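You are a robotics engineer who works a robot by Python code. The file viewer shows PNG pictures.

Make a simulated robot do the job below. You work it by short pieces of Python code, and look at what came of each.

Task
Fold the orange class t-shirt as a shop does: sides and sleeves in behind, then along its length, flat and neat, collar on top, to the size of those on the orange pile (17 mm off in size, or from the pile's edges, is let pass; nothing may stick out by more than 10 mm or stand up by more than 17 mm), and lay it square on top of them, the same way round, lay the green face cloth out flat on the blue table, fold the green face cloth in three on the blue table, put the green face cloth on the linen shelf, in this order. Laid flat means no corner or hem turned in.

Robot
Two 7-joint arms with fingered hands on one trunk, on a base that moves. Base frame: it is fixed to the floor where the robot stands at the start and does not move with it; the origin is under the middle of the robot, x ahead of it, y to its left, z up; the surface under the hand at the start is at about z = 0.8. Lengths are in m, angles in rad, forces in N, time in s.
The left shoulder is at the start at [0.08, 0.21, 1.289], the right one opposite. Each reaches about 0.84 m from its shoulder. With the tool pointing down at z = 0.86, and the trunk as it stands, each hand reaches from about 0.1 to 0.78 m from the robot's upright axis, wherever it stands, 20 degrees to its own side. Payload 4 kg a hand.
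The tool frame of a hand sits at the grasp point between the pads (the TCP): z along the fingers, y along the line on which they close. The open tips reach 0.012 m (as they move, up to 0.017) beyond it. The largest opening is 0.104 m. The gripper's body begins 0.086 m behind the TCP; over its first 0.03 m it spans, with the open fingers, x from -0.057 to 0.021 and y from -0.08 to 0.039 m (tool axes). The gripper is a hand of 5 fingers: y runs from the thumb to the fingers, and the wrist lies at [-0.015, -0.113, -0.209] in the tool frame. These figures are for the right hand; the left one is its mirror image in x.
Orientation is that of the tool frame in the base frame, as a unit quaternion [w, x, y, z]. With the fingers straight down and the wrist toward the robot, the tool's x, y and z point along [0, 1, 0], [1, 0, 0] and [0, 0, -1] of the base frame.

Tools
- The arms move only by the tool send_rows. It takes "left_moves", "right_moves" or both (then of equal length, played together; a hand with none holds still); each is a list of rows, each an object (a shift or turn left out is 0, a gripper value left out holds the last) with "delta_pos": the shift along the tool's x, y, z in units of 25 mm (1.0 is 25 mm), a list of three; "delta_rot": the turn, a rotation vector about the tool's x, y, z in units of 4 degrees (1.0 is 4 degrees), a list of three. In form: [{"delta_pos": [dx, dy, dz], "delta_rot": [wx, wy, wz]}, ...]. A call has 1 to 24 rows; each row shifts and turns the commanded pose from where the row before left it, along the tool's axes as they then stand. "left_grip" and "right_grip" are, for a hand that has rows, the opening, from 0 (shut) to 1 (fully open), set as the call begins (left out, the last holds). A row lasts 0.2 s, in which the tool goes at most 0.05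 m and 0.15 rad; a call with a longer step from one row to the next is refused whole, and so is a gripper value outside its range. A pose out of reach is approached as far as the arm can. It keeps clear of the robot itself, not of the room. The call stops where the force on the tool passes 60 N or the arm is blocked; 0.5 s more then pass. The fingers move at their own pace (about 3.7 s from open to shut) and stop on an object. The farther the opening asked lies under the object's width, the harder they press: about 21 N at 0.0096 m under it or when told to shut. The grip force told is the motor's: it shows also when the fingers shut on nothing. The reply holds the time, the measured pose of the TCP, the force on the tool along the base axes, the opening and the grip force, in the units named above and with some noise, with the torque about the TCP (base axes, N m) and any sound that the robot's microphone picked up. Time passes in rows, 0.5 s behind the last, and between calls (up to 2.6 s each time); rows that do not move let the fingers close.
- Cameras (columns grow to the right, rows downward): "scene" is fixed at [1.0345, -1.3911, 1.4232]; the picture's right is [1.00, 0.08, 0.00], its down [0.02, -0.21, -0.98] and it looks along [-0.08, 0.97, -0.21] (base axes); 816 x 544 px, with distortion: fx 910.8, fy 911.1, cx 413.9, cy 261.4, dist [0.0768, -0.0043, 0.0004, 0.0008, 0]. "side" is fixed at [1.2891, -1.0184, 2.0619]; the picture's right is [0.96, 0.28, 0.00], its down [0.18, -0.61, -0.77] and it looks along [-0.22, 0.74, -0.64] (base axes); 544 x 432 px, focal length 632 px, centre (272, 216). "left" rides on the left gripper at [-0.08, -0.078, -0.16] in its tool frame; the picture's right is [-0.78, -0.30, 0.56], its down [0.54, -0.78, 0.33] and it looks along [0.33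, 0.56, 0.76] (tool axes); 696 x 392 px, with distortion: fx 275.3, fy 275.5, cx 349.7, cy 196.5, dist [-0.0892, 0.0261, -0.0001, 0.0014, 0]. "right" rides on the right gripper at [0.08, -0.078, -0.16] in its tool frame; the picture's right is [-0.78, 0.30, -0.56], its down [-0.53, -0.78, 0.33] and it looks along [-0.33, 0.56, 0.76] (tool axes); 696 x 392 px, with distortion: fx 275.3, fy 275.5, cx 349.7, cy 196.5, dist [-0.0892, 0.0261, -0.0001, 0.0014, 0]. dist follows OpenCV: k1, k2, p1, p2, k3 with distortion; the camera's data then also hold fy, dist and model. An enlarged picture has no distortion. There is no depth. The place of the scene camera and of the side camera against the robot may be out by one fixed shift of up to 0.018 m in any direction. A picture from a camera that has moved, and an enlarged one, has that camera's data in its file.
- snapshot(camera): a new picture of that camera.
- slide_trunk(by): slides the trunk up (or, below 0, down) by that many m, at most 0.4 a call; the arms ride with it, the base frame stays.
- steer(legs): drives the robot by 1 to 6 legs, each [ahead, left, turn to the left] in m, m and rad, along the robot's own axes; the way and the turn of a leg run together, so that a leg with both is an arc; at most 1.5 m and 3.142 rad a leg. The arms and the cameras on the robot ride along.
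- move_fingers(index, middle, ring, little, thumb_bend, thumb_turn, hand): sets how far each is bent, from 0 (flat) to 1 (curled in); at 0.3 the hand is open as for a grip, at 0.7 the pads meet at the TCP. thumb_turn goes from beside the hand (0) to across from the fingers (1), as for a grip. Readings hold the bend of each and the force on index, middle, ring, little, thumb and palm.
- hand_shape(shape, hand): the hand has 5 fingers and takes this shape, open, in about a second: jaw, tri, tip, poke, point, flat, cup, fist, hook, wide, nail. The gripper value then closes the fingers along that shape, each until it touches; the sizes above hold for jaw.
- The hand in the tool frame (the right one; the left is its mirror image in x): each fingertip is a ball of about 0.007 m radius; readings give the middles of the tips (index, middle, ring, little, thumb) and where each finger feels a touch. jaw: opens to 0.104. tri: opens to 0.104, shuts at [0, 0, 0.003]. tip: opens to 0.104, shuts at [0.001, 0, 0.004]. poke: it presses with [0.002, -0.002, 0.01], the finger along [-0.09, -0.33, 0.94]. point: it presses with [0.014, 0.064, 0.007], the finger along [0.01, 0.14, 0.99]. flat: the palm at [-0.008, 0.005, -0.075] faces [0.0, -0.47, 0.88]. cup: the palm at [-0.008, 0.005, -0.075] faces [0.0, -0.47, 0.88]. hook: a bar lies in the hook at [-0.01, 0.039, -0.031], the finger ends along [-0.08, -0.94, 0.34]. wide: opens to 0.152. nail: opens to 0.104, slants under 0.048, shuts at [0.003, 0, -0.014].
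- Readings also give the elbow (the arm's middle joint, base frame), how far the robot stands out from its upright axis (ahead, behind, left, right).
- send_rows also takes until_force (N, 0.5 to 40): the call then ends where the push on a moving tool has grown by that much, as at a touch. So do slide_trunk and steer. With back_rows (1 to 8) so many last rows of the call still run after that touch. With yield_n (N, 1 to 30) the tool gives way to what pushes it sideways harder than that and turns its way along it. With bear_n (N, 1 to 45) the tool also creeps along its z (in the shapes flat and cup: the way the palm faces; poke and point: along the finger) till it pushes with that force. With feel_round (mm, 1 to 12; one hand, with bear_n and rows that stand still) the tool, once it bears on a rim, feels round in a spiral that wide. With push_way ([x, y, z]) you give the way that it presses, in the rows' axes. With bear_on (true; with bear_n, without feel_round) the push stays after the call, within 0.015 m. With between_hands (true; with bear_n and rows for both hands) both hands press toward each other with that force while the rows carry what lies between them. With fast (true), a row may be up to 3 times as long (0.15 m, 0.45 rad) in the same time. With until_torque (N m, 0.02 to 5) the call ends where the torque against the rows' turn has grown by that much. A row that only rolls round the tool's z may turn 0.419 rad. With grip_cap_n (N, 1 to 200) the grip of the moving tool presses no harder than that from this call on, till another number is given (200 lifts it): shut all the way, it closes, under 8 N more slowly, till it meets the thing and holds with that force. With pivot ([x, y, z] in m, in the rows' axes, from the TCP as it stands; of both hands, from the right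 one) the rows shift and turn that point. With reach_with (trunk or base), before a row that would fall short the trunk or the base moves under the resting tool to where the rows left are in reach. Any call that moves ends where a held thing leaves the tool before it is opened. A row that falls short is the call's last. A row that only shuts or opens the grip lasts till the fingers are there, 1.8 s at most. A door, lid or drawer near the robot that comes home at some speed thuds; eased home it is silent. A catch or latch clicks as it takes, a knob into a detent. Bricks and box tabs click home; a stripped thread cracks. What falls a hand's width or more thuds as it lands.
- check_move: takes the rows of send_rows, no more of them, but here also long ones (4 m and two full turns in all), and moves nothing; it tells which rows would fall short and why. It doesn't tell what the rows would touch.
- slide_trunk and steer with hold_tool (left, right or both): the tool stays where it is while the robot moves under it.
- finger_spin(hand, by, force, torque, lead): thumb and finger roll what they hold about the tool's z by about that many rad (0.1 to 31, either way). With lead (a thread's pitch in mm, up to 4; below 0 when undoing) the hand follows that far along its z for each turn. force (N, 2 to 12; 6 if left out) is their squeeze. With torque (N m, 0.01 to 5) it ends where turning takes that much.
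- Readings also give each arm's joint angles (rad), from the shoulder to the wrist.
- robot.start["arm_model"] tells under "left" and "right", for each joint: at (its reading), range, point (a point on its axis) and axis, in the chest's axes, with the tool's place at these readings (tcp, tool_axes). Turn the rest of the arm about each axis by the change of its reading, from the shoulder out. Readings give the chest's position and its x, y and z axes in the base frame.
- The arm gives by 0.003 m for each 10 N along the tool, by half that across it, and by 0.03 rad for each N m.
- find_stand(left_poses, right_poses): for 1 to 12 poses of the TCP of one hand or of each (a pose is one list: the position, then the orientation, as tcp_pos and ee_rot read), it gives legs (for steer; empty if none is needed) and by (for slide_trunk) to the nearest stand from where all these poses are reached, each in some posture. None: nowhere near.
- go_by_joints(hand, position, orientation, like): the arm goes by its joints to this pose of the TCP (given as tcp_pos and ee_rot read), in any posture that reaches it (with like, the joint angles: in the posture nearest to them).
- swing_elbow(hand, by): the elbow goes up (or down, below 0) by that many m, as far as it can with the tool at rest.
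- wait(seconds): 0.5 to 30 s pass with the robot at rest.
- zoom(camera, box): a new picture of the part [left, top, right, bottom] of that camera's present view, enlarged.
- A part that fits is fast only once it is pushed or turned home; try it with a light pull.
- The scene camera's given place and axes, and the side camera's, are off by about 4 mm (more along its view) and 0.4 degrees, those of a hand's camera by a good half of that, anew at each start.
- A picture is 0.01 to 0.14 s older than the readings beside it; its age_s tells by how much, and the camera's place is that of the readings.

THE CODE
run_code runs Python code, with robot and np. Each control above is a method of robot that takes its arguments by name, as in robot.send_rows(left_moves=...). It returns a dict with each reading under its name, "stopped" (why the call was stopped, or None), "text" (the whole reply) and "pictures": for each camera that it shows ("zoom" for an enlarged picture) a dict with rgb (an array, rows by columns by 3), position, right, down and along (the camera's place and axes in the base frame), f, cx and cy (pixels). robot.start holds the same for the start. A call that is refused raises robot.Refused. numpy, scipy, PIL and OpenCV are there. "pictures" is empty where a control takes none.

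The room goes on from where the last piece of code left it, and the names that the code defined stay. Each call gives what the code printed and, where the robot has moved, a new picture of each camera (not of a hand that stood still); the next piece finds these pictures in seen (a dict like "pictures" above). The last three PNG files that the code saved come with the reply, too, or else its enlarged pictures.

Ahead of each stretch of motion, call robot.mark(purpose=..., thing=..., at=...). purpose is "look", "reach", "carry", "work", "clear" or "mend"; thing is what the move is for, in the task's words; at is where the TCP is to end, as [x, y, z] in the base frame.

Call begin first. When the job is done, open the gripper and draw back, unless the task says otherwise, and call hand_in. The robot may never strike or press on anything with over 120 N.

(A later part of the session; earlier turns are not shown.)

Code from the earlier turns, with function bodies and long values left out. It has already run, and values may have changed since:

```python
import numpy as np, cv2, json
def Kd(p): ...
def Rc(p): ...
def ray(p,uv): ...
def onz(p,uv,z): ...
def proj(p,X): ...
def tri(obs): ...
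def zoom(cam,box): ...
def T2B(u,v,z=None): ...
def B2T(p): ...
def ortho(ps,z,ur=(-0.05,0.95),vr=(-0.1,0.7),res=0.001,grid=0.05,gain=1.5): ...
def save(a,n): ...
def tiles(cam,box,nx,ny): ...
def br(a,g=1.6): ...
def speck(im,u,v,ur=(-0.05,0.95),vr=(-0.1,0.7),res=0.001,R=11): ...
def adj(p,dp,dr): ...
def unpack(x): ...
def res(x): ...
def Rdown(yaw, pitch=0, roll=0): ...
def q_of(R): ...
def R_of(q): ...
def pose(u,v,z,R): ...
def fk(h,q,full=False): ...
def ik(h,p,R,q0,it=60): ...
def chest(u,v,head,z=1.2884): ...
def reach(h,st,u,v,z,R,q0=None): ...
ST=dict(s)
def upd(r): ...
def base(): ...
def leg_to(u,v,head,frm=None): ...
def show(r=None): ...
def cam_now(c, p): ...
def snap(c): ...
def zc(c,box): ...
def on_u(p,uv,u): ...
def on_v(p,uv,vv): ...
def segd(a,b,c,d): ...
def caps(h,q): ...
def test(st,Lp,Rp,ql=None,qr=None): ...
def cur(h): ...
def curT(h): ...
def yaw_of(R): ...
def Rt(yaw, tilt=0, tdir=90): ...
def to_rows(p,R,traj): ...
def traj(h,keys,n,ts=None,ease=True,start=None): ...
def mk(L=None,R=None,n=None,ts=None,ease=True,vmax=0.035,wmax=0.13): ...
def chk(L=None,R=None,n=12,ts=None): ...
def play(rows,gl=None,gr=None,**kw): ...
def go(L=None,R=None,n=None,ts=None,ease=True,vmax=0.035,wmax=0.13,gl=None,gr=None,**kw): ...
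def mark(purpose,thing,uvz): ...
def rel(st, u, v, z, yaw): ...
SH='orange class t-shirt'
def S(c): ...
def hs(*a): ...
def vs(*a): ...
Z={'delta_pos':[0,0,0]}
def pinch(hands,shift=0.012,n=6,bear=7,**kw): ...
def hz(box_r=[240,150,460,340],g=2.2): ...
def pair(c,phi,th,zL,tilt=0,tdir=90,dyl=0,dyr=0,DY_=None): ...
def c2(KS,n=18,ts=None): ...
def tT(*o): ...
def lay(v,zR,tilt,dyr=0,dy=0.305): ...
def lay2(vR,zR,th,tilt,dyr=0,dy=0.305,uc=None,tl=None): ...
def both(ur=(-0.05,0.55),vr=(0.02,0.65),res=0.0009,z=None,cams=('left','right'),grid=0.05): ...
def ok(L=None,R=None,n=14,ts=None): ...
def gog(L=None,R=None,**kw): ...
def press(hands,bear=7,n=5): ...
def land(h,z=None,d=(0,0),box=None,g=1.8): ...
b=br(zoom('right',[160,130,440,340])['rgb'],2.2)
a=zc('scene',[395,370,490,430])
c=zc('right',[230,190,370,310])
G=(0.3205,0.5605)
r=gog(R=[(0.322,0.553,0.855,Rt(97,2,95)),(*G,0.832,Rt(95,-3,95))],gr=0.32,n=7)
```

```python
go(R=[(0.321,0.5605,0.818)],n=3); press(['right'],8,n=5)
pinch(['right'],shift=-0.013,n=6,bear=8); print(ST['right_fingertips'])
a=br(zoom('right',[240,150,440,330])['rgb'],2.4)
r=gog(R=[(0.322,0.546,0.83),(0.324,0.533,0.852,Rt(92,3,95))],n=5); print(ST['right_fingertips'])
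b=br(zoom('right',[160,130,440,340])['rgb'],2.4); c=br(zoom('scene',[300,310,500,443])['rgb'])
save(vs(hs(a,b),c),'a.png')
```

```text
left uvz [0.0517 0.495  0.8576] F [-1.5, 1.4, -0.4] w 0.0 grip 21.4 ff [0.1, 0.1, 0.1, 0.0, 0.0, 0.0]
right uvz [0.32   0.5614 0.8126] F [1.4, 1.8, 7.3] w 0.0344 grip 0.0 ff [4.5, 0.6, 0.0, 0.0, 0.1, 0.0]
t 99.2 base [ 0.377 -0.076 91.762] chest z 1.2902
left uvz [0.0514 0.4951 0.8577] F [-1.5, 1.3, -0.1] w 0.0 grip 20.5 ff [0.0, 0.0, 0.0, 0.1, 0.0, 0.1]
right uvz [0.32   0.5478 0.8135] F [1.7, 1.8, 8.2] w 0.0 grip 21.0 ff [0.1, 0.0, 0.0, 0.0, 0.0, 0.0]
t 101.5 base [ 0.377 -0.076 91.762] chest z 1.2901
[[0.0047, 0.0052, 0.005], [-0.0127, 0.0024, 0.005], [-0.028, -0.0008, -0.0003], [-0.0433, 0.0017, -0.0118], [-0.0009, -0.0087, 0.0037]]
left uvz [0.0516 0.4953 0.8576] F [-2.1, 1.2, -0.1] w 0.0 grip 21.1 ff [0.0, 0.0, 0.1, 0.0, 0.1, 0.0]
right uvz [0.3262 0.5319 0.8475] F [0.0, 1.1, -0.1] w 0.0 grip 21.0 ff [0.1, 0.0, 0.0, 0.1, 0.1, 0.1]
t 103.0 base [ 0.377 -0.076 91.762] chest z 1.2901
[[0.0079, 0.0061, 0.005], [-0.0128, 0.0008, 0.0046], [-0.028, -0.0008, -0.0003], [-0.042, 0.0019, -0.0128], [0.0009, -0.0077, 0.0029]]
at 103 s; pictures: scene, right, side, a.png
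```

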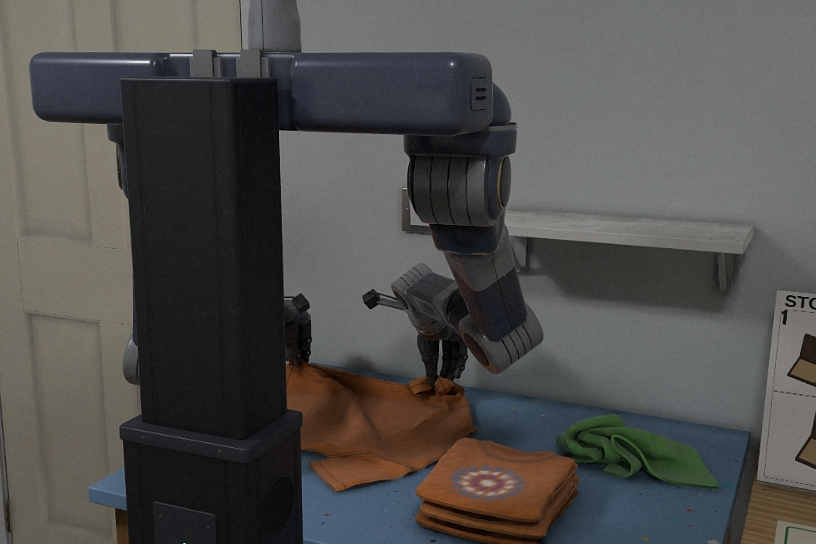

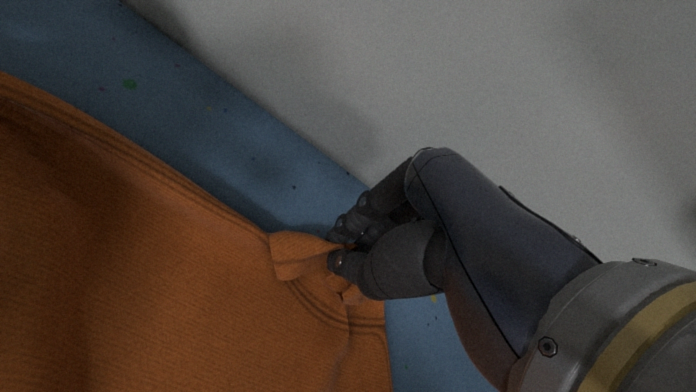

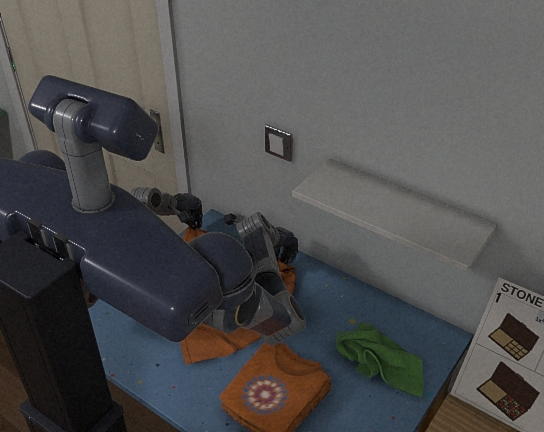

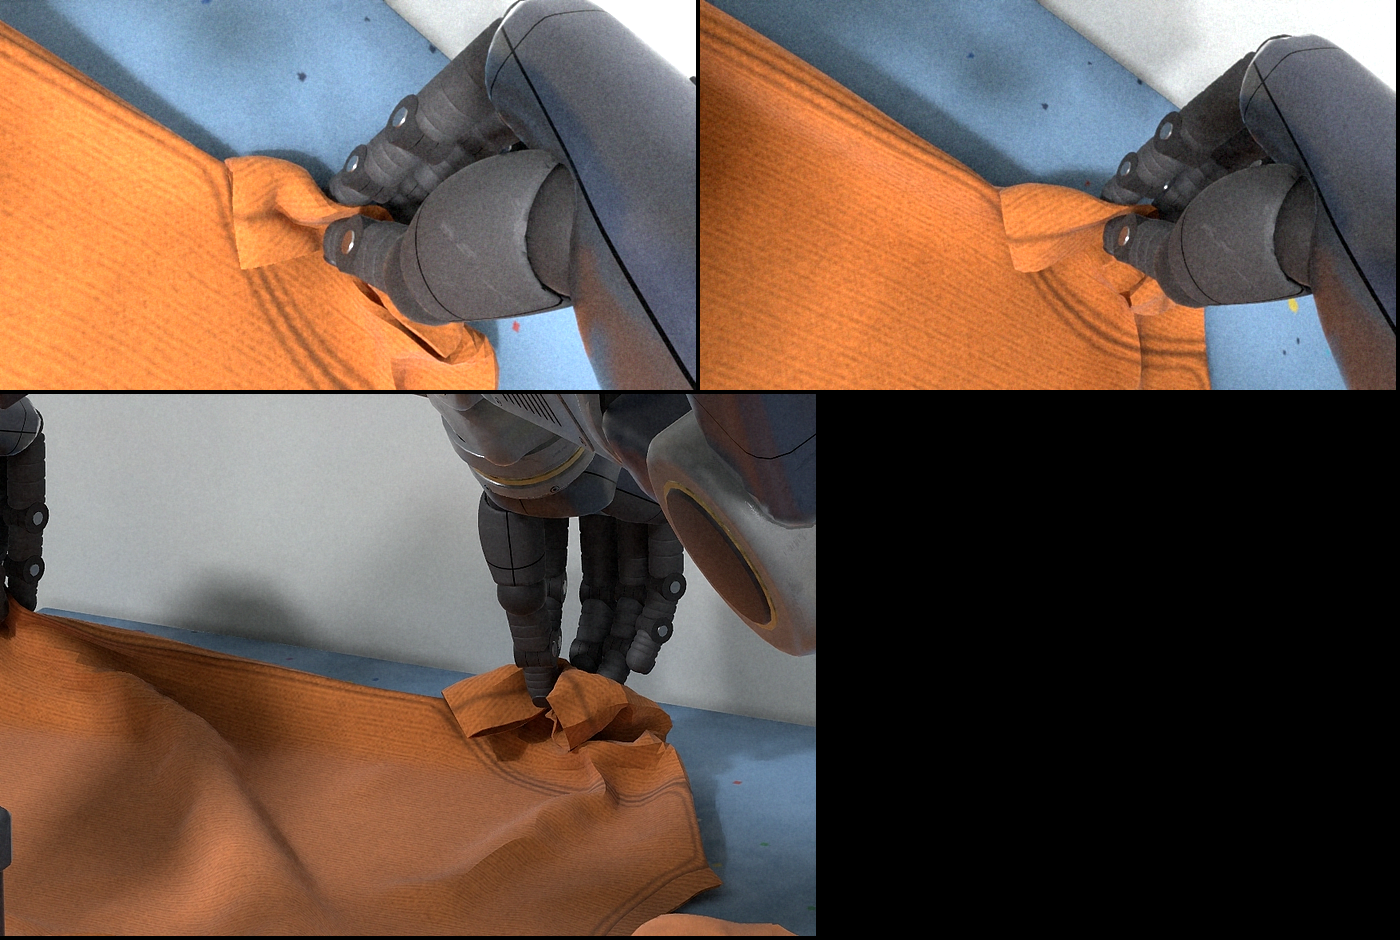

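```python
KL=[(0.052,0.472,0.868,Rt(90,18)),(0.052,0.43,0.862,Rt(90,26)),(0.052,0.398,0.836,Rt(90,32))]
KR=[(0.33,0.485,0.892,Rt(80,5)),(0.334,0.42,0.892,Rt(65,5)),(0.337,0.368,0.84,Rt(55,3))]
mark('work',SH,KR[-1][:3])
r=gog(KL,KR,n=16)
print(B2T(np.array(ST['right_elbow'])),B2T(np.array(ST['left_elbow'])))
save(both(ur=(-0.02,0.5),vr=(0.2,0.58),res=0.00075,z=0.808),'a.png')
save(br(zoom('scene',[290,330,500,470])['rgb']),'b.png')
```

```text
left uvz [0.0519 0.3979 0.8357] F [0.1, 1.7, -0.2] w 0.0 grip 20.8 ff [0.1, 0.0, 0.0, 0.0, 0.0, 0.0]
right uvz [0.3376 0.3678 0.8399] F [-0.1, 0.2, 2.2] w 0.0 grip 21.1 ff [0.0, 0.0, 0.0, 0.0, 0.0, 0.0]
t 107.1 base [ 0.377 -0.076 91.762] chest z 1.2902
[0.5572 0.1304 1.014 ] [ 0.2197 -0.047   0.999 ]
at 107 s; pictures: scene, right, left, side, a.png, b.png
```

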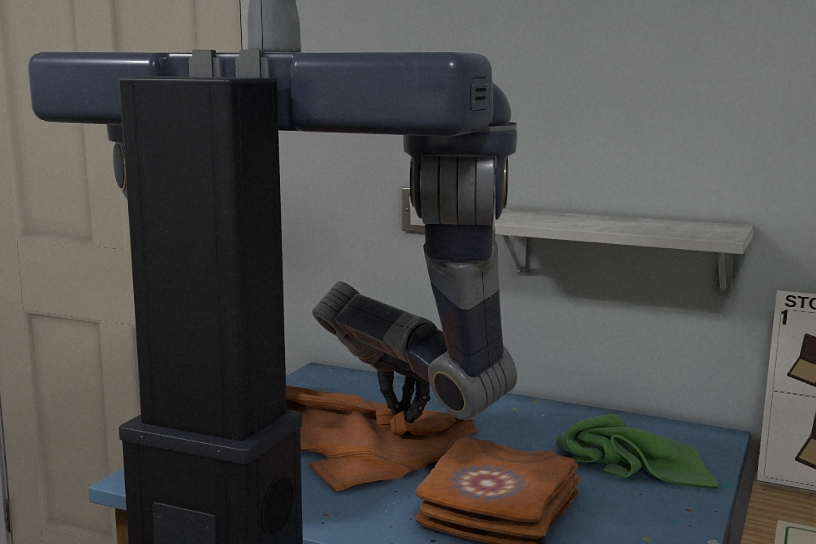

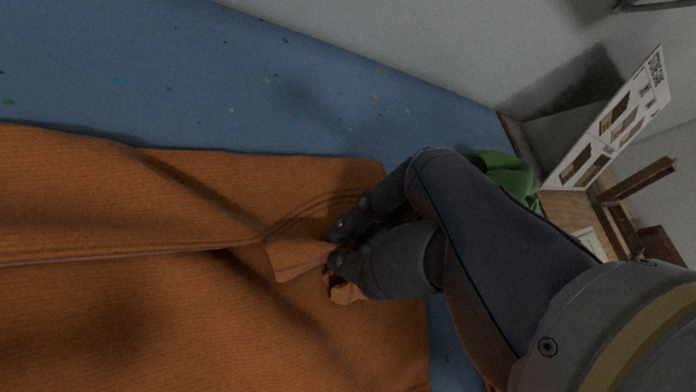

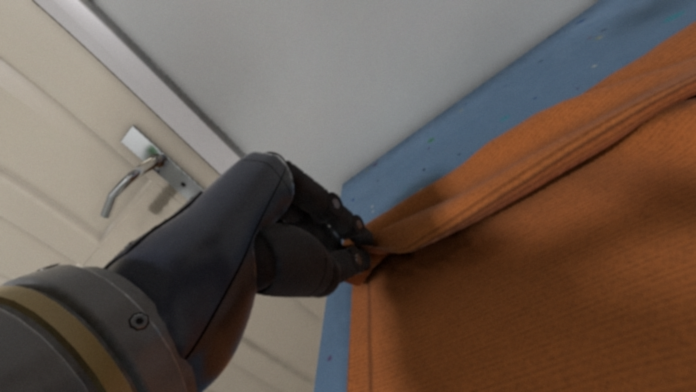

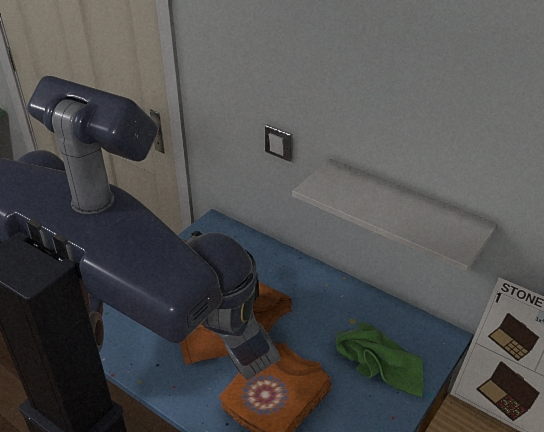

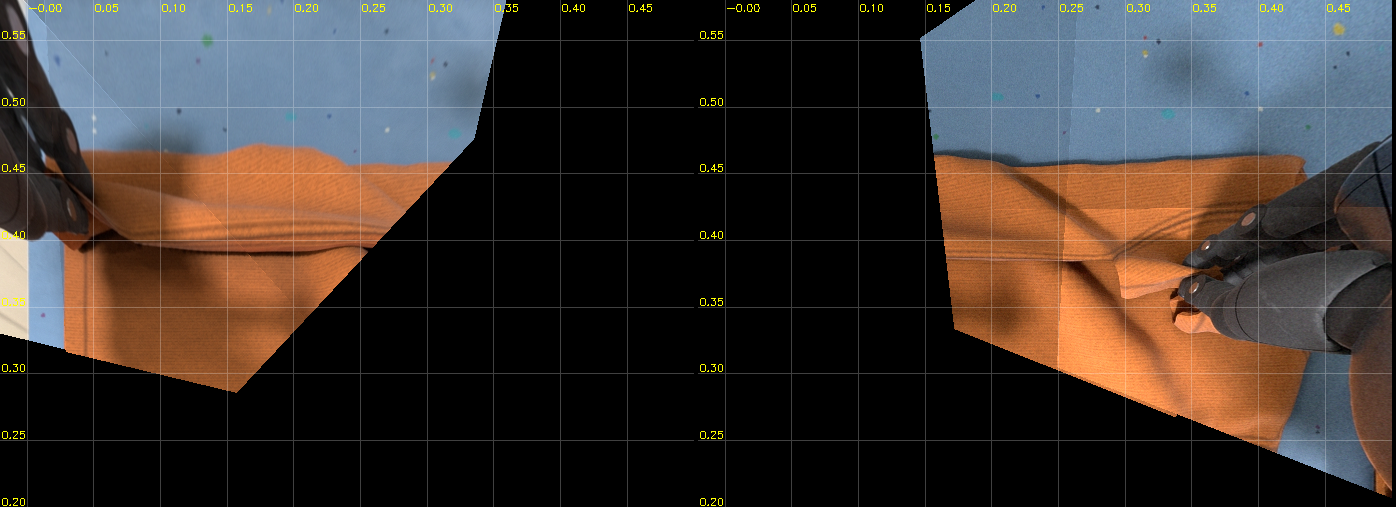

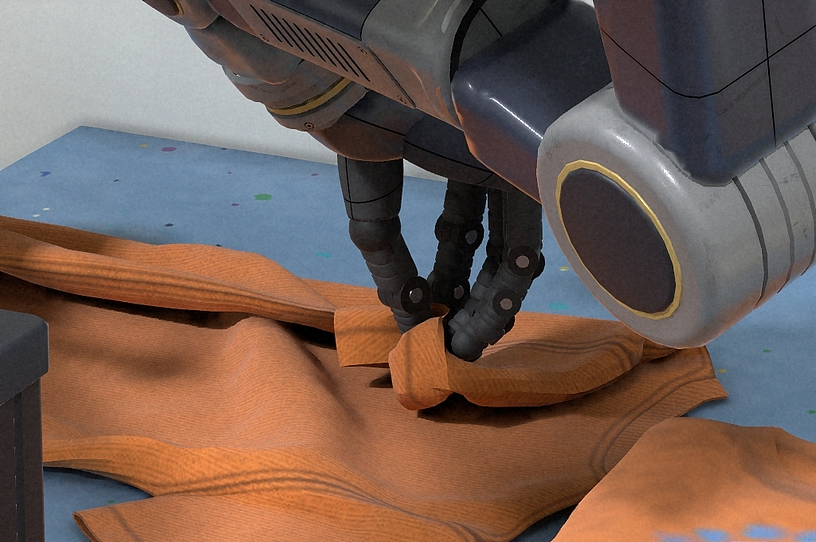

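```python
mark('work',SH,(0.339,0.36,0.818))
r=gog([(0.052,0.389,0.823,Rt(90,34))],[(0.339,0.360,0.821,Rt(55,2,55))],n=4)
press(['right'],4,n=4)
r=upd(robot.send_rows(right_moves=[{'delta_pos':[0,-0.105,0]}]*8+[Z],right_grip=0.44,bear_n=4)); show(r)
a=br(zoom('right',[160,130,440,340])['rgb'],2.4); c=br(zoom('scene',[290,330,500,470])['rgb'])
save(hs(a,c),'a.png')
```

```text
left uvz [0.052  0.3889 0.8228] F [0.4, 1.5, 0.9] w 0.0 grip 20.8 ff [0.0, 0.1, 0.1, 0.0, 0.0, 0.1]
right uvz [0.3385 0.3596 0.8212] F [-0.4, 2.1, 1.9] w 0.0 grip 20.9 ff [0.0, 0.1, 0.0, 0.0, 0.0, 0.0]
t 108.4 base [ 0.377 -0.076 91.762] chest z 1.2902
left uvz [0.052  0.389  0.8229] F [0.5, 1.5, 1.1] w 0.0 grip 21.4 ff [0.0, 0.0, 0.0, 0.1, 0.0, 0.0]
right uvz [0.3389 0.3599 0.8198] F [-0.3, 1.2, 3.0] w 0.0 grip 21.3 ff [0.0, 0.0, 0.0, 0.0, 0.0, 0.0]
t 109.5 base [ 0.377 -0.076 91.762] chest z 1.2902
left uvz [0.0521 0.3888 0.8229] F [0.5, 1.5, 0.9] w 0.0 grip 21.3 ff [0.0, 0.0, 0.0, 0.0, 0.0, 0.0]
right uvz [0.3271 0.344  0.8144] F [1.5, 3.6, 5.5] w 0.0451 grip 0.0 ff [0.0, 0.0, 0.0, 0.1, 0.0, 0.0]
t 111.8 base [ 0.377 -0.076 91.762] chest z 1.2903
at 112 s; pictures: scene, right, left, side, a.png
```

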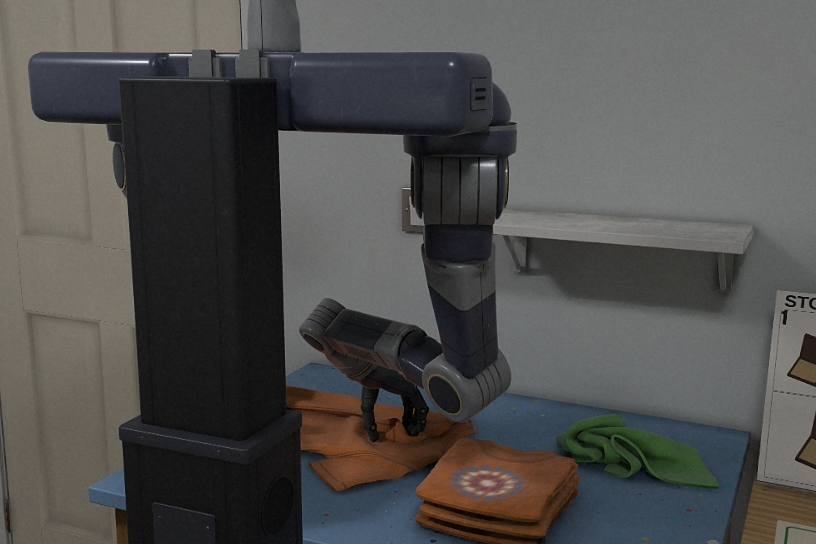

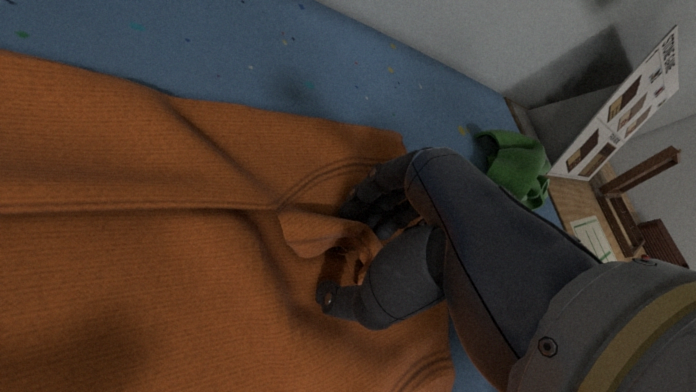

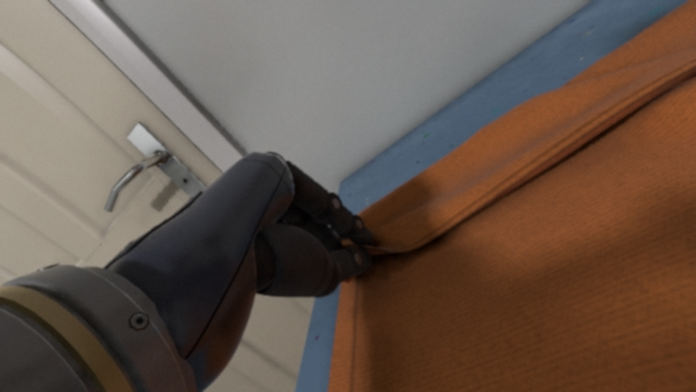

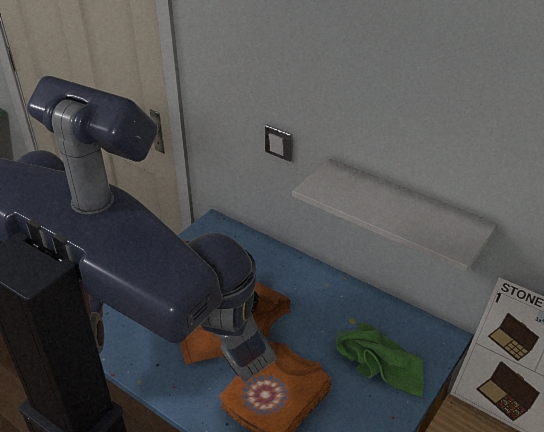

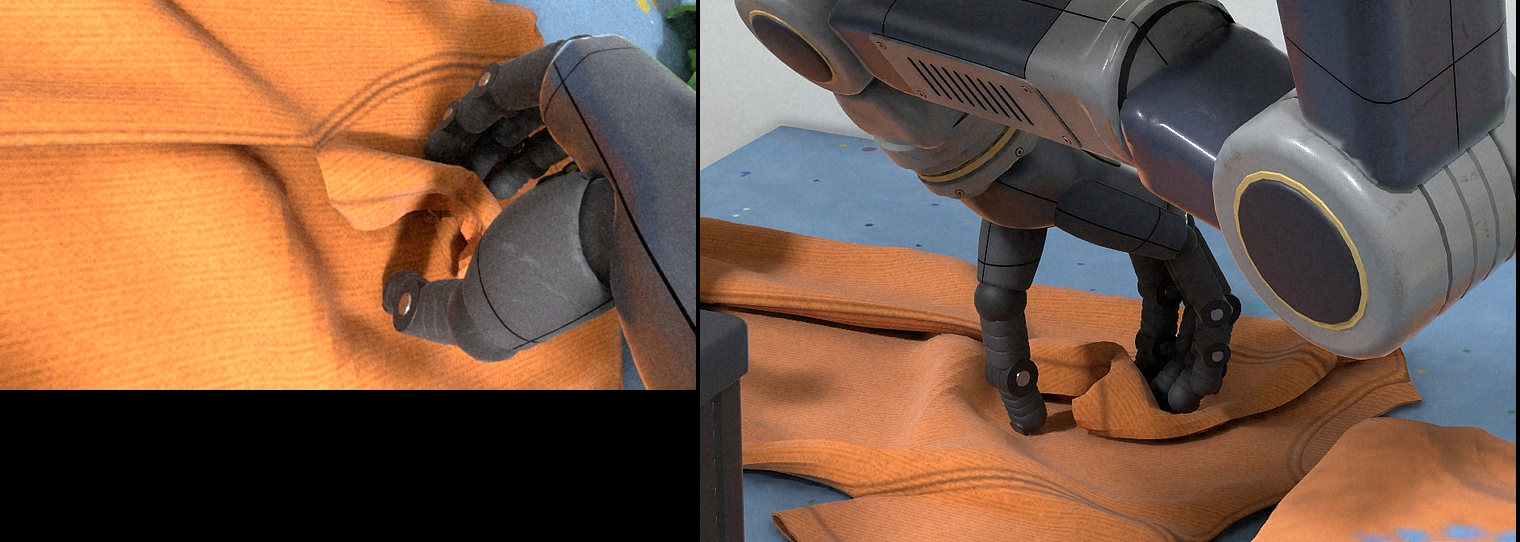

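```python
mark('clear',SH,(0.052,0.355,0.82))
go(L=[(0.052,0.386,0.823,Rt(90,28))],n=3,gl=0.13,ease=False)
r=gog(L=[(0.052,0.38,0.823,Rt(90,8)),(0.052,0.352,0.8205,Rt(90,-3))],n=8)
mark('reach',SH,(0.36,0.24,0.96))
r=gog([(0.052,0.345,0.86,Rt(86,0)),(0.05,0.24,0.96,Rdown(60))],[(0.328,0.345,0.86),(0.37,0.25,0.97,Rdown(95))],ts=[0.3,1],gl=0.3,gr=0.3)
save(both(ur=(-0.02,0.5),vr=(0.1,0.52),res=0.00075,z=0.808),'a.png')
save(hs(br(zoom('scene',[290,370,490,500])['rgb']),br(zoom('right',[150,80,400,300])['rgb'],2.2)),'b.png')
```

```text
left uvz [0.0525 0.3512 0.8205] F [-1.5, 0.3, 0.6] w 0.0117 grip 0.1 ff [0.0, 0.0, 0.0, 0.0, 0.1, 0.0]
right uvz [0.3268 0.3441 0.8143] F [1.3, 4.1, 4.9] w 0.0461 grip 0.2 ff [0.0, 0.0, 0.1, 0.1, 0.0, 0.1]
t 115.2 base [ 0.377 -0.076 91.762] chest z 1.2902
left uvz [0.0504 0.2404 0.9602] F [-0.5, -0.7, -1.3] w 0.0285 grip 0.0 ff [0.1, 0.1, 0.0, 0.1, 0.0, 0.0]
right uvz [0.3697 0.248  0.968 ] F [-1.1, 1.9, 0.9] w 0.0317 grip 0.1 ff [0.0, 0.0, 0.1, 0.0, 0.0, 0.0]
t 118.4 base [ 0.377 -0.076 91.762] chest z 1.2902
at 118 s; pictures: scene, right, left, side, a.png, b.png
```

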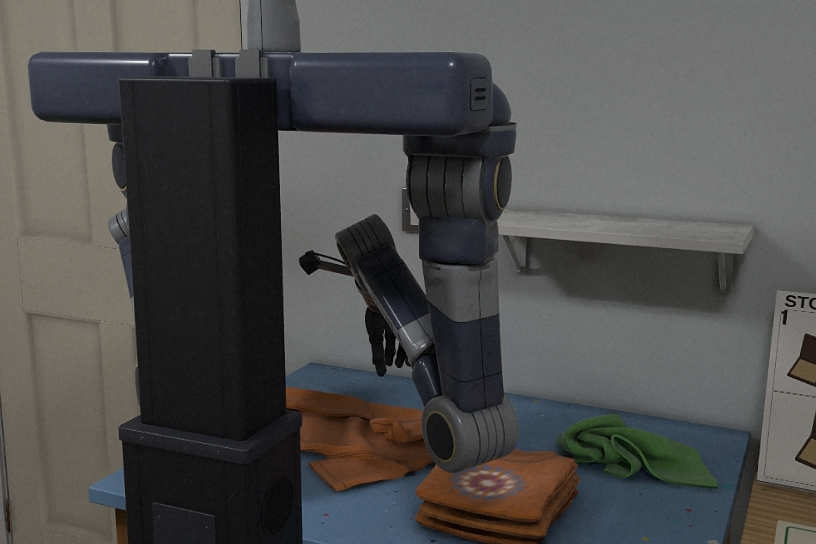

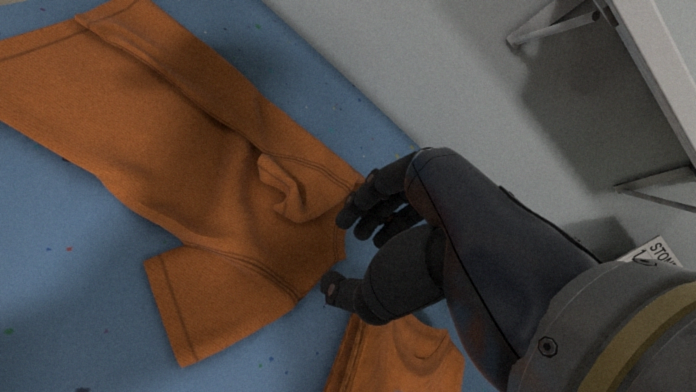

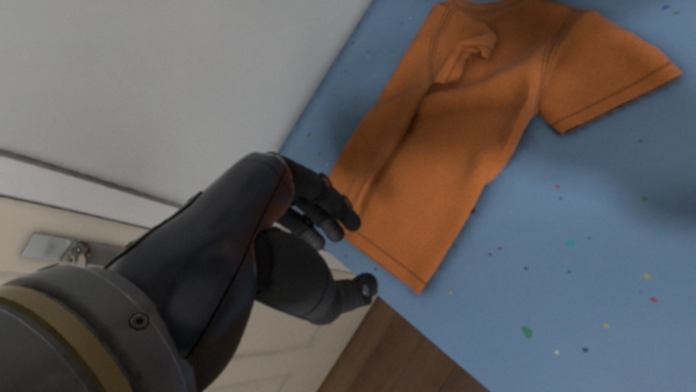

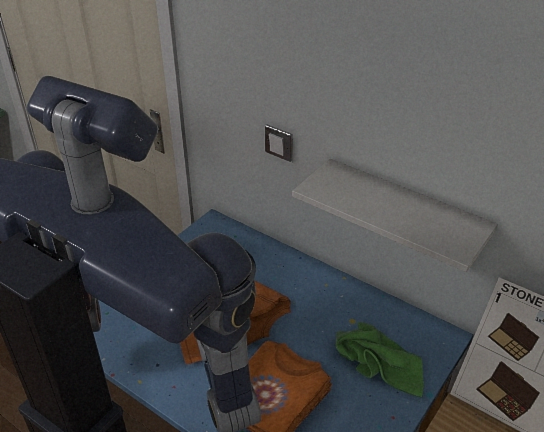

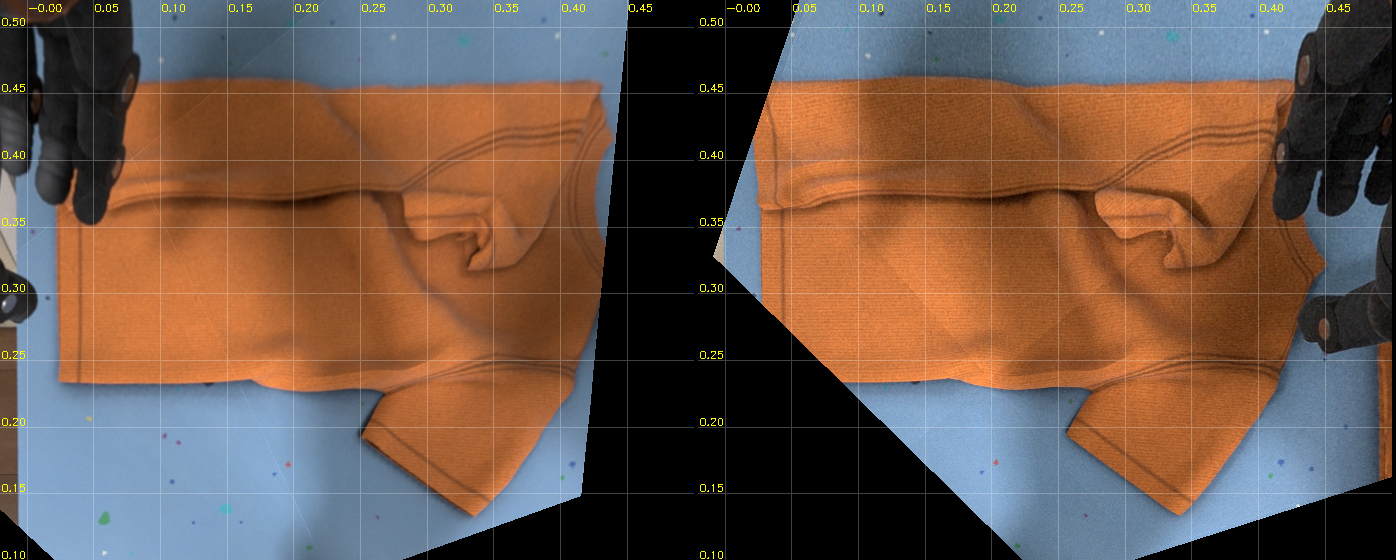

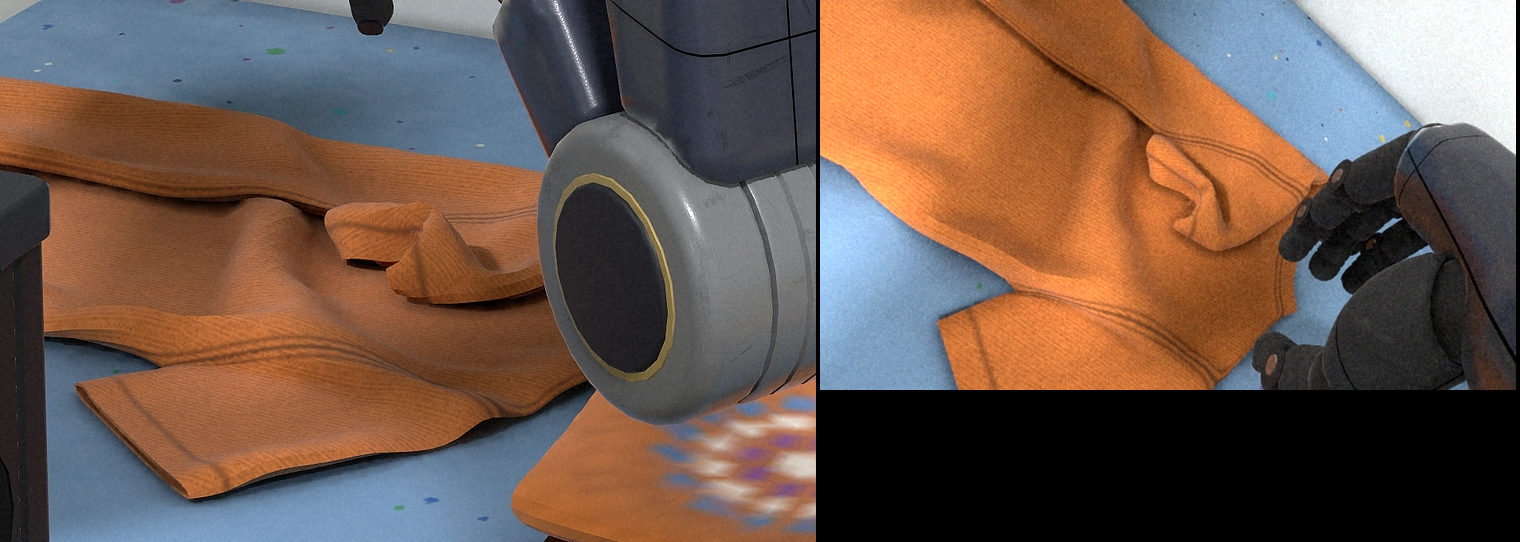

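```python
def zat(c,uvz,half=0.07):
    p=snap(c); X=T2B(*uvz); x,y=proj(p,X)[0]; d=(X-p['position'])@p['along']; w=half*p['f']/d; h,W=p['rgb'].shape[:2]
    return zc(c,[max(0,x-w),max(0,y-w*h/W),min(W,x+w),min(h,y+w*h/W)])
Za={c:zat(c,(0.335,0.345,0.815),0.085) for c in('scene','left','right')}
save(vs(hs(br(Za['left']['rgb'],1.8),br(Za['right']['rgb'],2.2)),br(Za['scene']['rgb'],1.7)),'a.png')
print(B2T(np.array(ST['right_elbow'])))
```

```text
[0.5981 0.0165 0.99  ]
at 118 s; pictures: a.png
```

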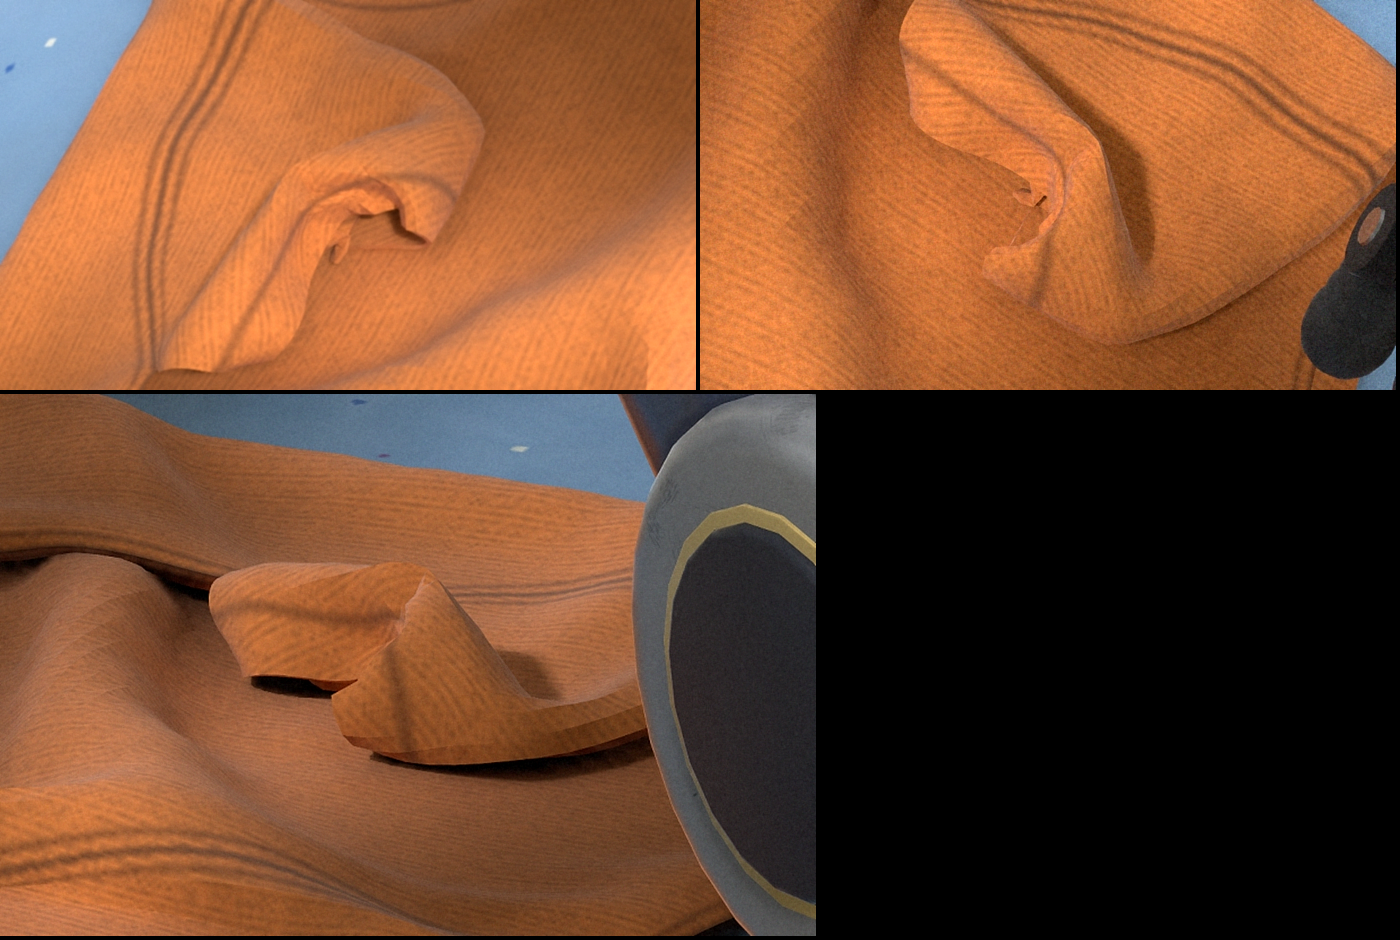

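```python
Lz,Rz,Sz=Za['left'],Za['right'],Za['scene']
print('tip',tT((Lz,(432,240)),(Rz,(283,272)),(Sz,(345,342))))
print('hemline at edge',tT((Lz,(458,199)),(Rz,(332,305)),(Sz,(408,350))))
print('edge kink',tT((Lz,(484,130)),(Rz,(425,343)),(Sz,(500,352))))
print('crest',tT((Lz,(300,165)),(Rz,(395,145)),(Sz,(425,185))))
print('lower corner',tT((Lz,(272,358)),(Rz,(213,120)),(Sz,(248,283))))
print('cuff kink',tT((Lz,(398,210)),(Rz,(328,245)),(Sz,(355,288))))
```

```text
tip (array([0.3311, 0.319 , 0.8088]), [1.2, 0.5, 0.9])
hemline at edge (array([0.345 , 0.3195, 0.8087]), [1.9, 0.4, 1.5])
edge kink (array([0.3665, 0.3231, 0.811 ]), [3.1, 3.6, 1.6])
crest (array([0.3331, 0.3533, 0.8311]), [1.0, 0.7, 0.4])
lower corner (array([0.2947, 0.3456, 0.8041]), [1.7, 1.3, 1.7])
cuff kink (array([0.3324, 0.3263, 0.8186]), [1.3, 2.7, 1.6])
at 118 s; pictures: none, as the robot has not moved
```

```python
mark('mend',SH,(0.331,0.342,0.816))
r=gog(R=[(0.338,0.33,0.88,Rdown(140)),(0.331,0.342,0.845,Rdown(148))],gr=0.21,ts=[0.75,1])
save(hs(land('right',z=0.812,g=2.2),br(zoom('scene',[330,370,470,465])['rgb'])),'a.png')
```

```text
left uvz [0.0505 0.2405 0.9602] F [-0.4, -0.1, -1.3] w 0.0285 grip 0.0 ff [0.0, 0.1, 0.0, 0.0, 0.1, 0.0]
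right uvz [0.3316 0.3423 0.8442] F [0.2, 2.1, 0.6] w 0.021 grip 0.1 ff [0.0, 0.0, 0.0, 0.0, 0.1, 0.0]
t 121.0 base [ 0.377 -0.076 91.762] chest z 1.29
at 121 s; pictures: scene, right, side, a.png
```

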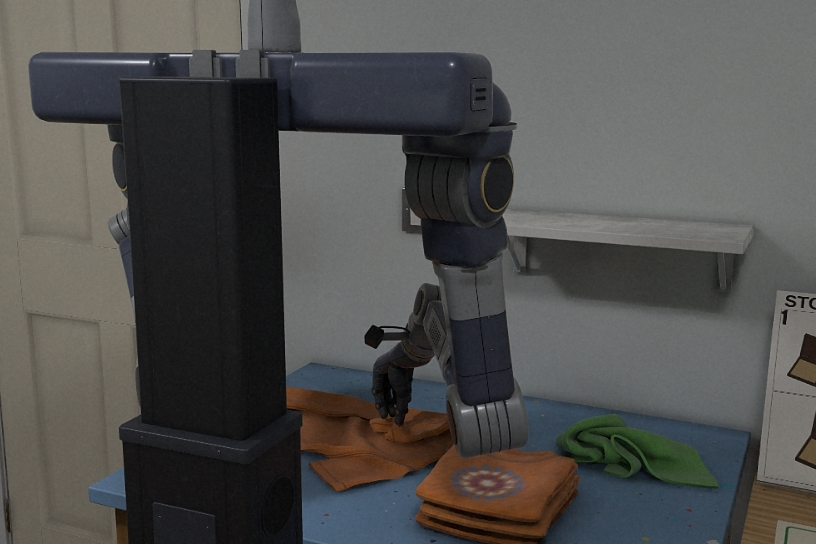

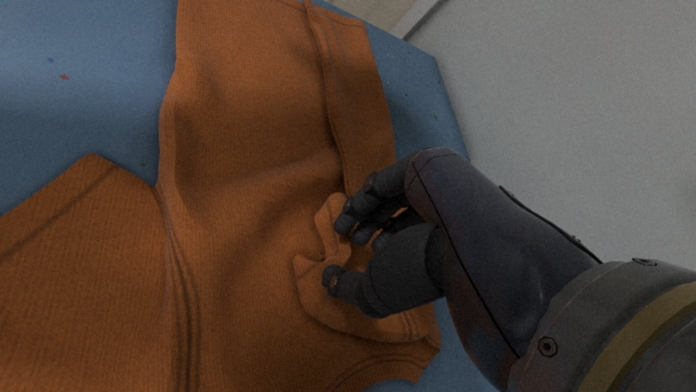

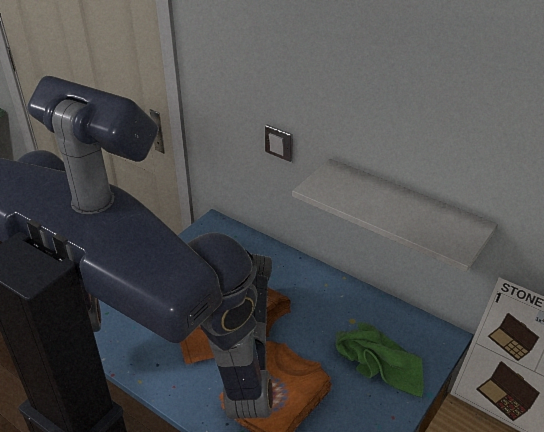

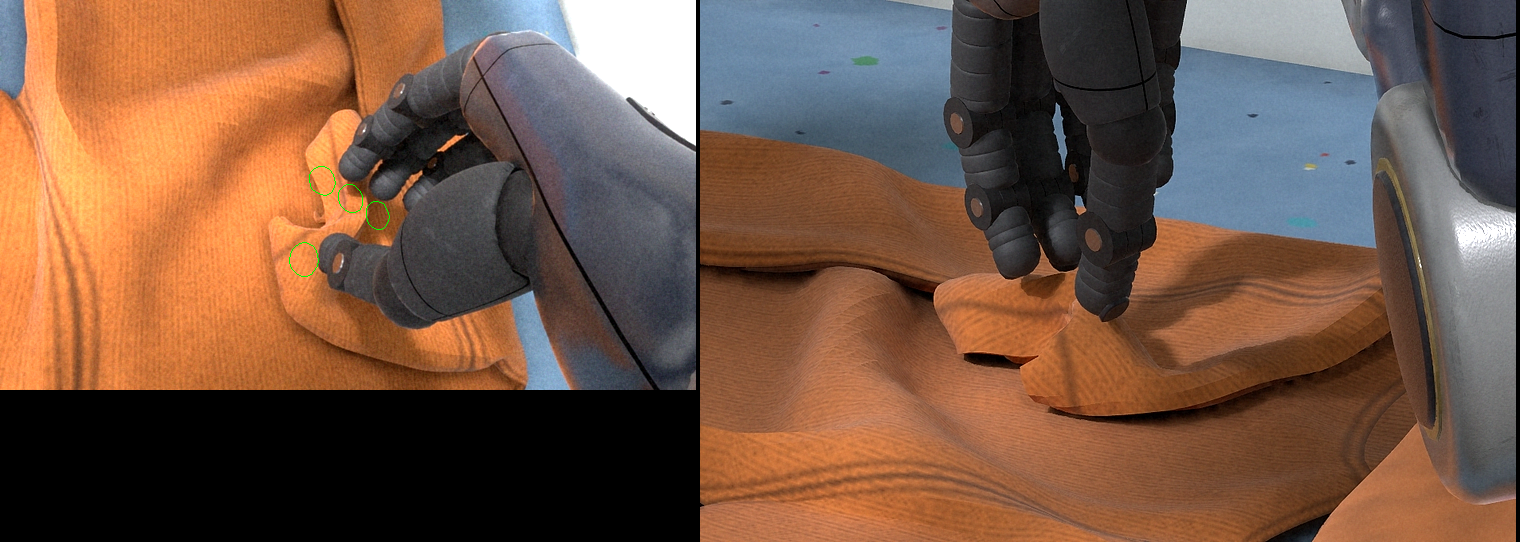

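```python
def slide(h,d,n,grip=None,bear=4,yaw=0,tail=1):
    R=cur(h)[1]; w=np.r_[T2B(*d)-T2B(0,0),0]; dl=R.T@w/n/0.025
    a={h+'_moves':[{'delta_pos':[float(x) for x in dl],'delta_rot':[0,0,-yaw/n/4]}]*n+[Z]*tail}
    if grip is not None: a[h+'_grip']=grip
    if bear: a['bear_n']=bear
    r=upd(robot.send_rows(**a)); show(r); return r
go(R=[(0.330,0.339,0.818)],n=4); press(['right'],5,n=3)
a=br(zoom('right',[220,150,440,350])['rgb'],2.3)
slide('right',(-0.006,-0.016),7,grip=0.56,bear=5)
save(vs(hs(a,br(zoom('right',[220,150,440,350])['rgb'],2.3)),br(zoom('scene',[330,370,470,465])['rgb'])),'a.png')
```

```text
left uvz [0.0504 0.2403 0.9601] F [-0.5, -0.4, -1.4] w 0.0285 grip 0.2 ff [0.0, 0.0, 0.0, 0.0, 0.1, 0.0]
right uvz [0.3295 0.3398 0.8167] F [0.4, 2.5, 4.6] w 0.0211 grip 0.0 ff [0.1, 0.0, 0.0, 0.0, 0.0, 0.0]
t 122.9 base [ 0.377 -0.076 91.762] chest z 1.2901
left uvz [0.0504 0.2404 0.9601] F [-0.3, -0.2, -1.4] w 0.0285 grip 0.0 ff [0.0, 0.0, 0.0, 0.1, 0.0, 0.0]
right uvz [0.3228 0.3233 0.8146] F [-0.7, 4.4, 3.9] w 0.0317 grip 0.8 ff [0.1, 0.1, 0.0, 0.0, 0.1, 0.0]
t 125.0 base [ 0.377 -0.076 91.762] chest z 1.29
at 125 s; pictures: scene, right, side, a.png
```

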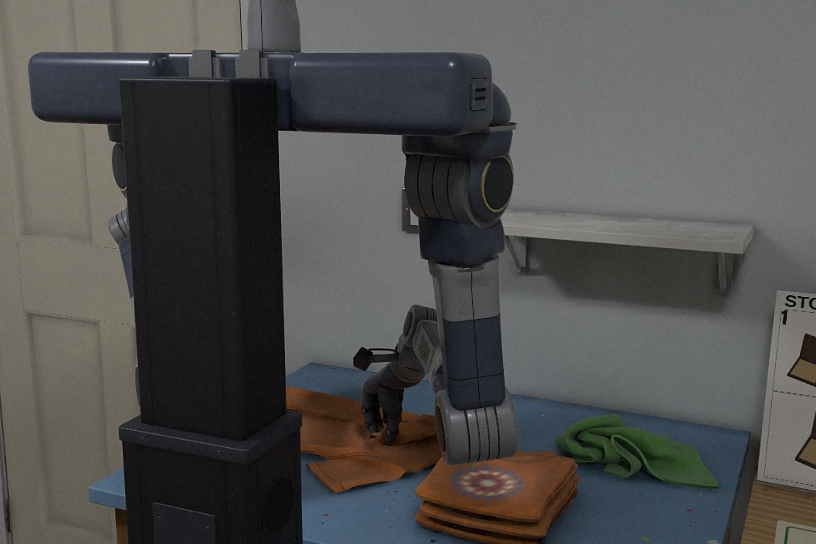

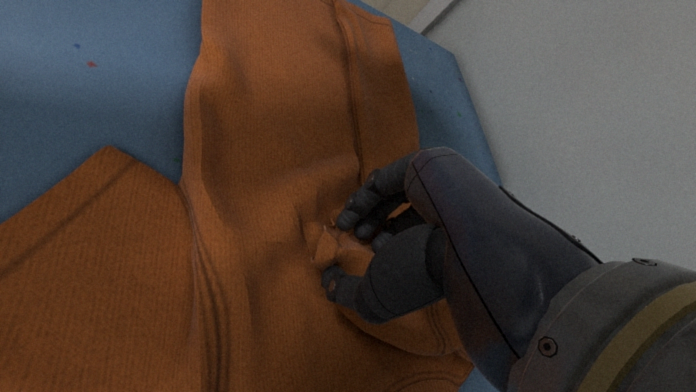

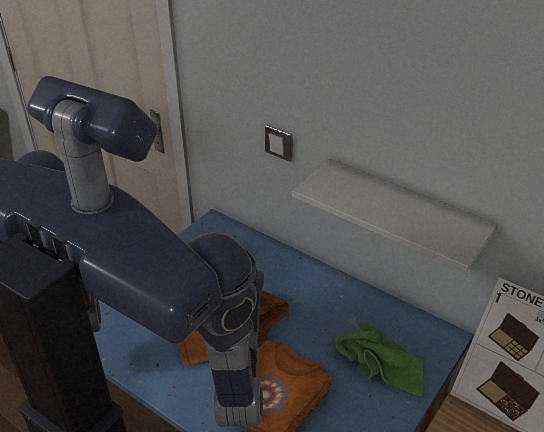

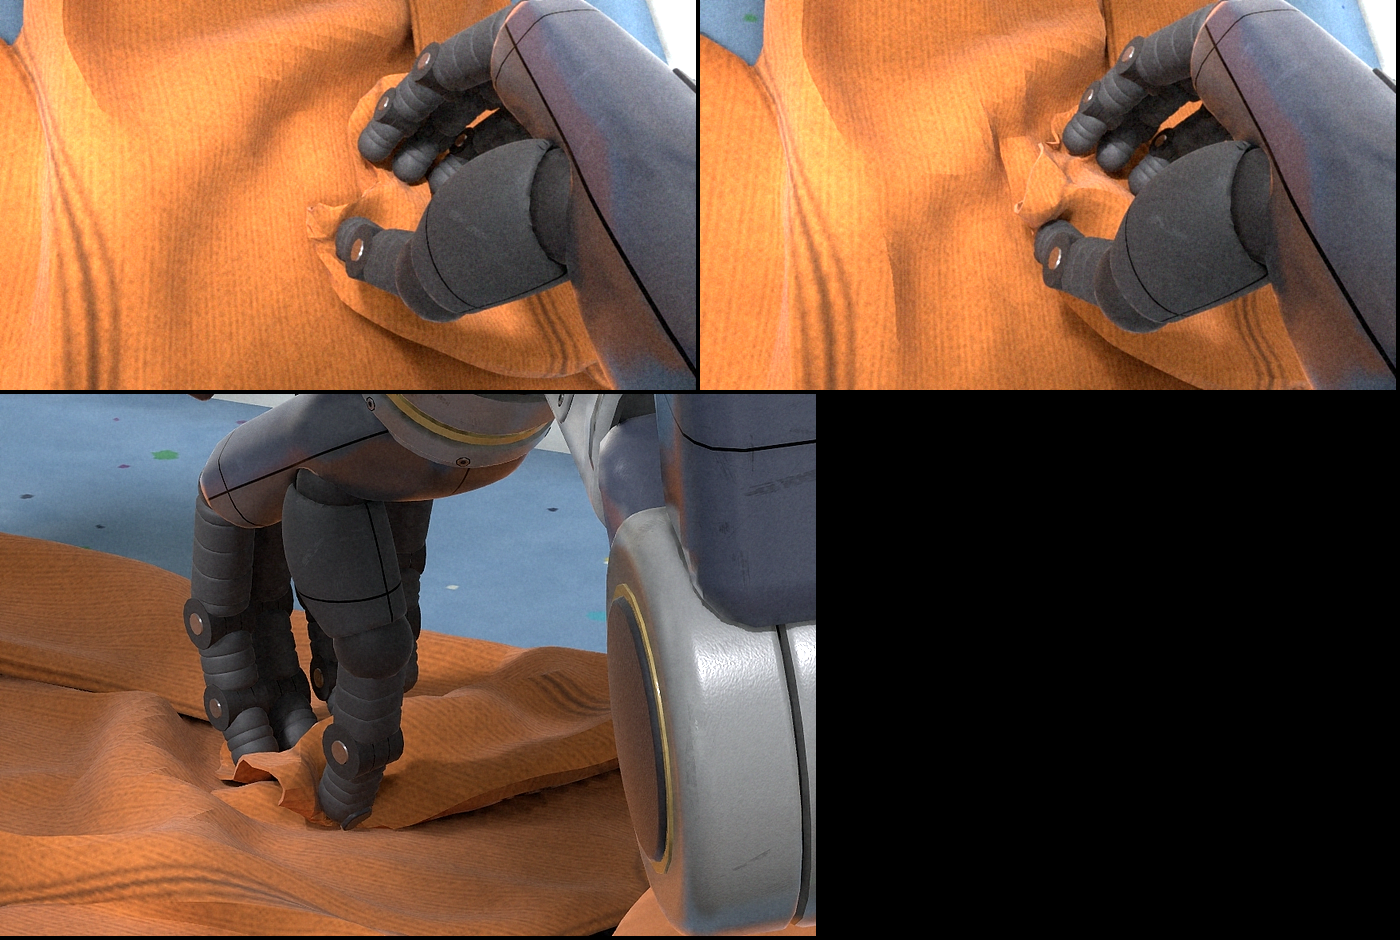

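```python
mark('reach',SH,(0.37,0.22,0.95))
r=gog(R=[(0.323,0.323,0.85),(0.37,0.23,0.96,Rdown(100))],ts=[0.3,1],gr=0.3)
save(both(ur=(-0.02,0.5),vr=(0.1,0.52),res=0.00075,z=0.808),'a.png')
Za={c:zat(c,(0.335,0.345,0.815),0.11) for c in('scene','left','right')}
save(vs(hs(br(Za['left']['rgb'],1.8),br(Za['right']['rgb'],2.2)),br(Za['scene']['rgb'],1.7)),'b.png')
```

```text
left uvz [0.0504 0.2406 0.9601] F [-0.4, -0.5, -1.2] w 0.0285 grip 0.0 ff [0.2, 0.1, 0.1, 0.0, 0.0, 0.1]
right uvz [0.3706 0.2303 0.9582] F [1.1, 1.8, 0.4] w 0.032 grip 0.0 ff [0.1, 0.1, 0.0, 0.0, 0.0, 0.0]
t 128.2 base [ 0.377 -0.076 91.762] chest z 1.29
at 128 s; pictures: scene, right, side, a.png, b.png
```

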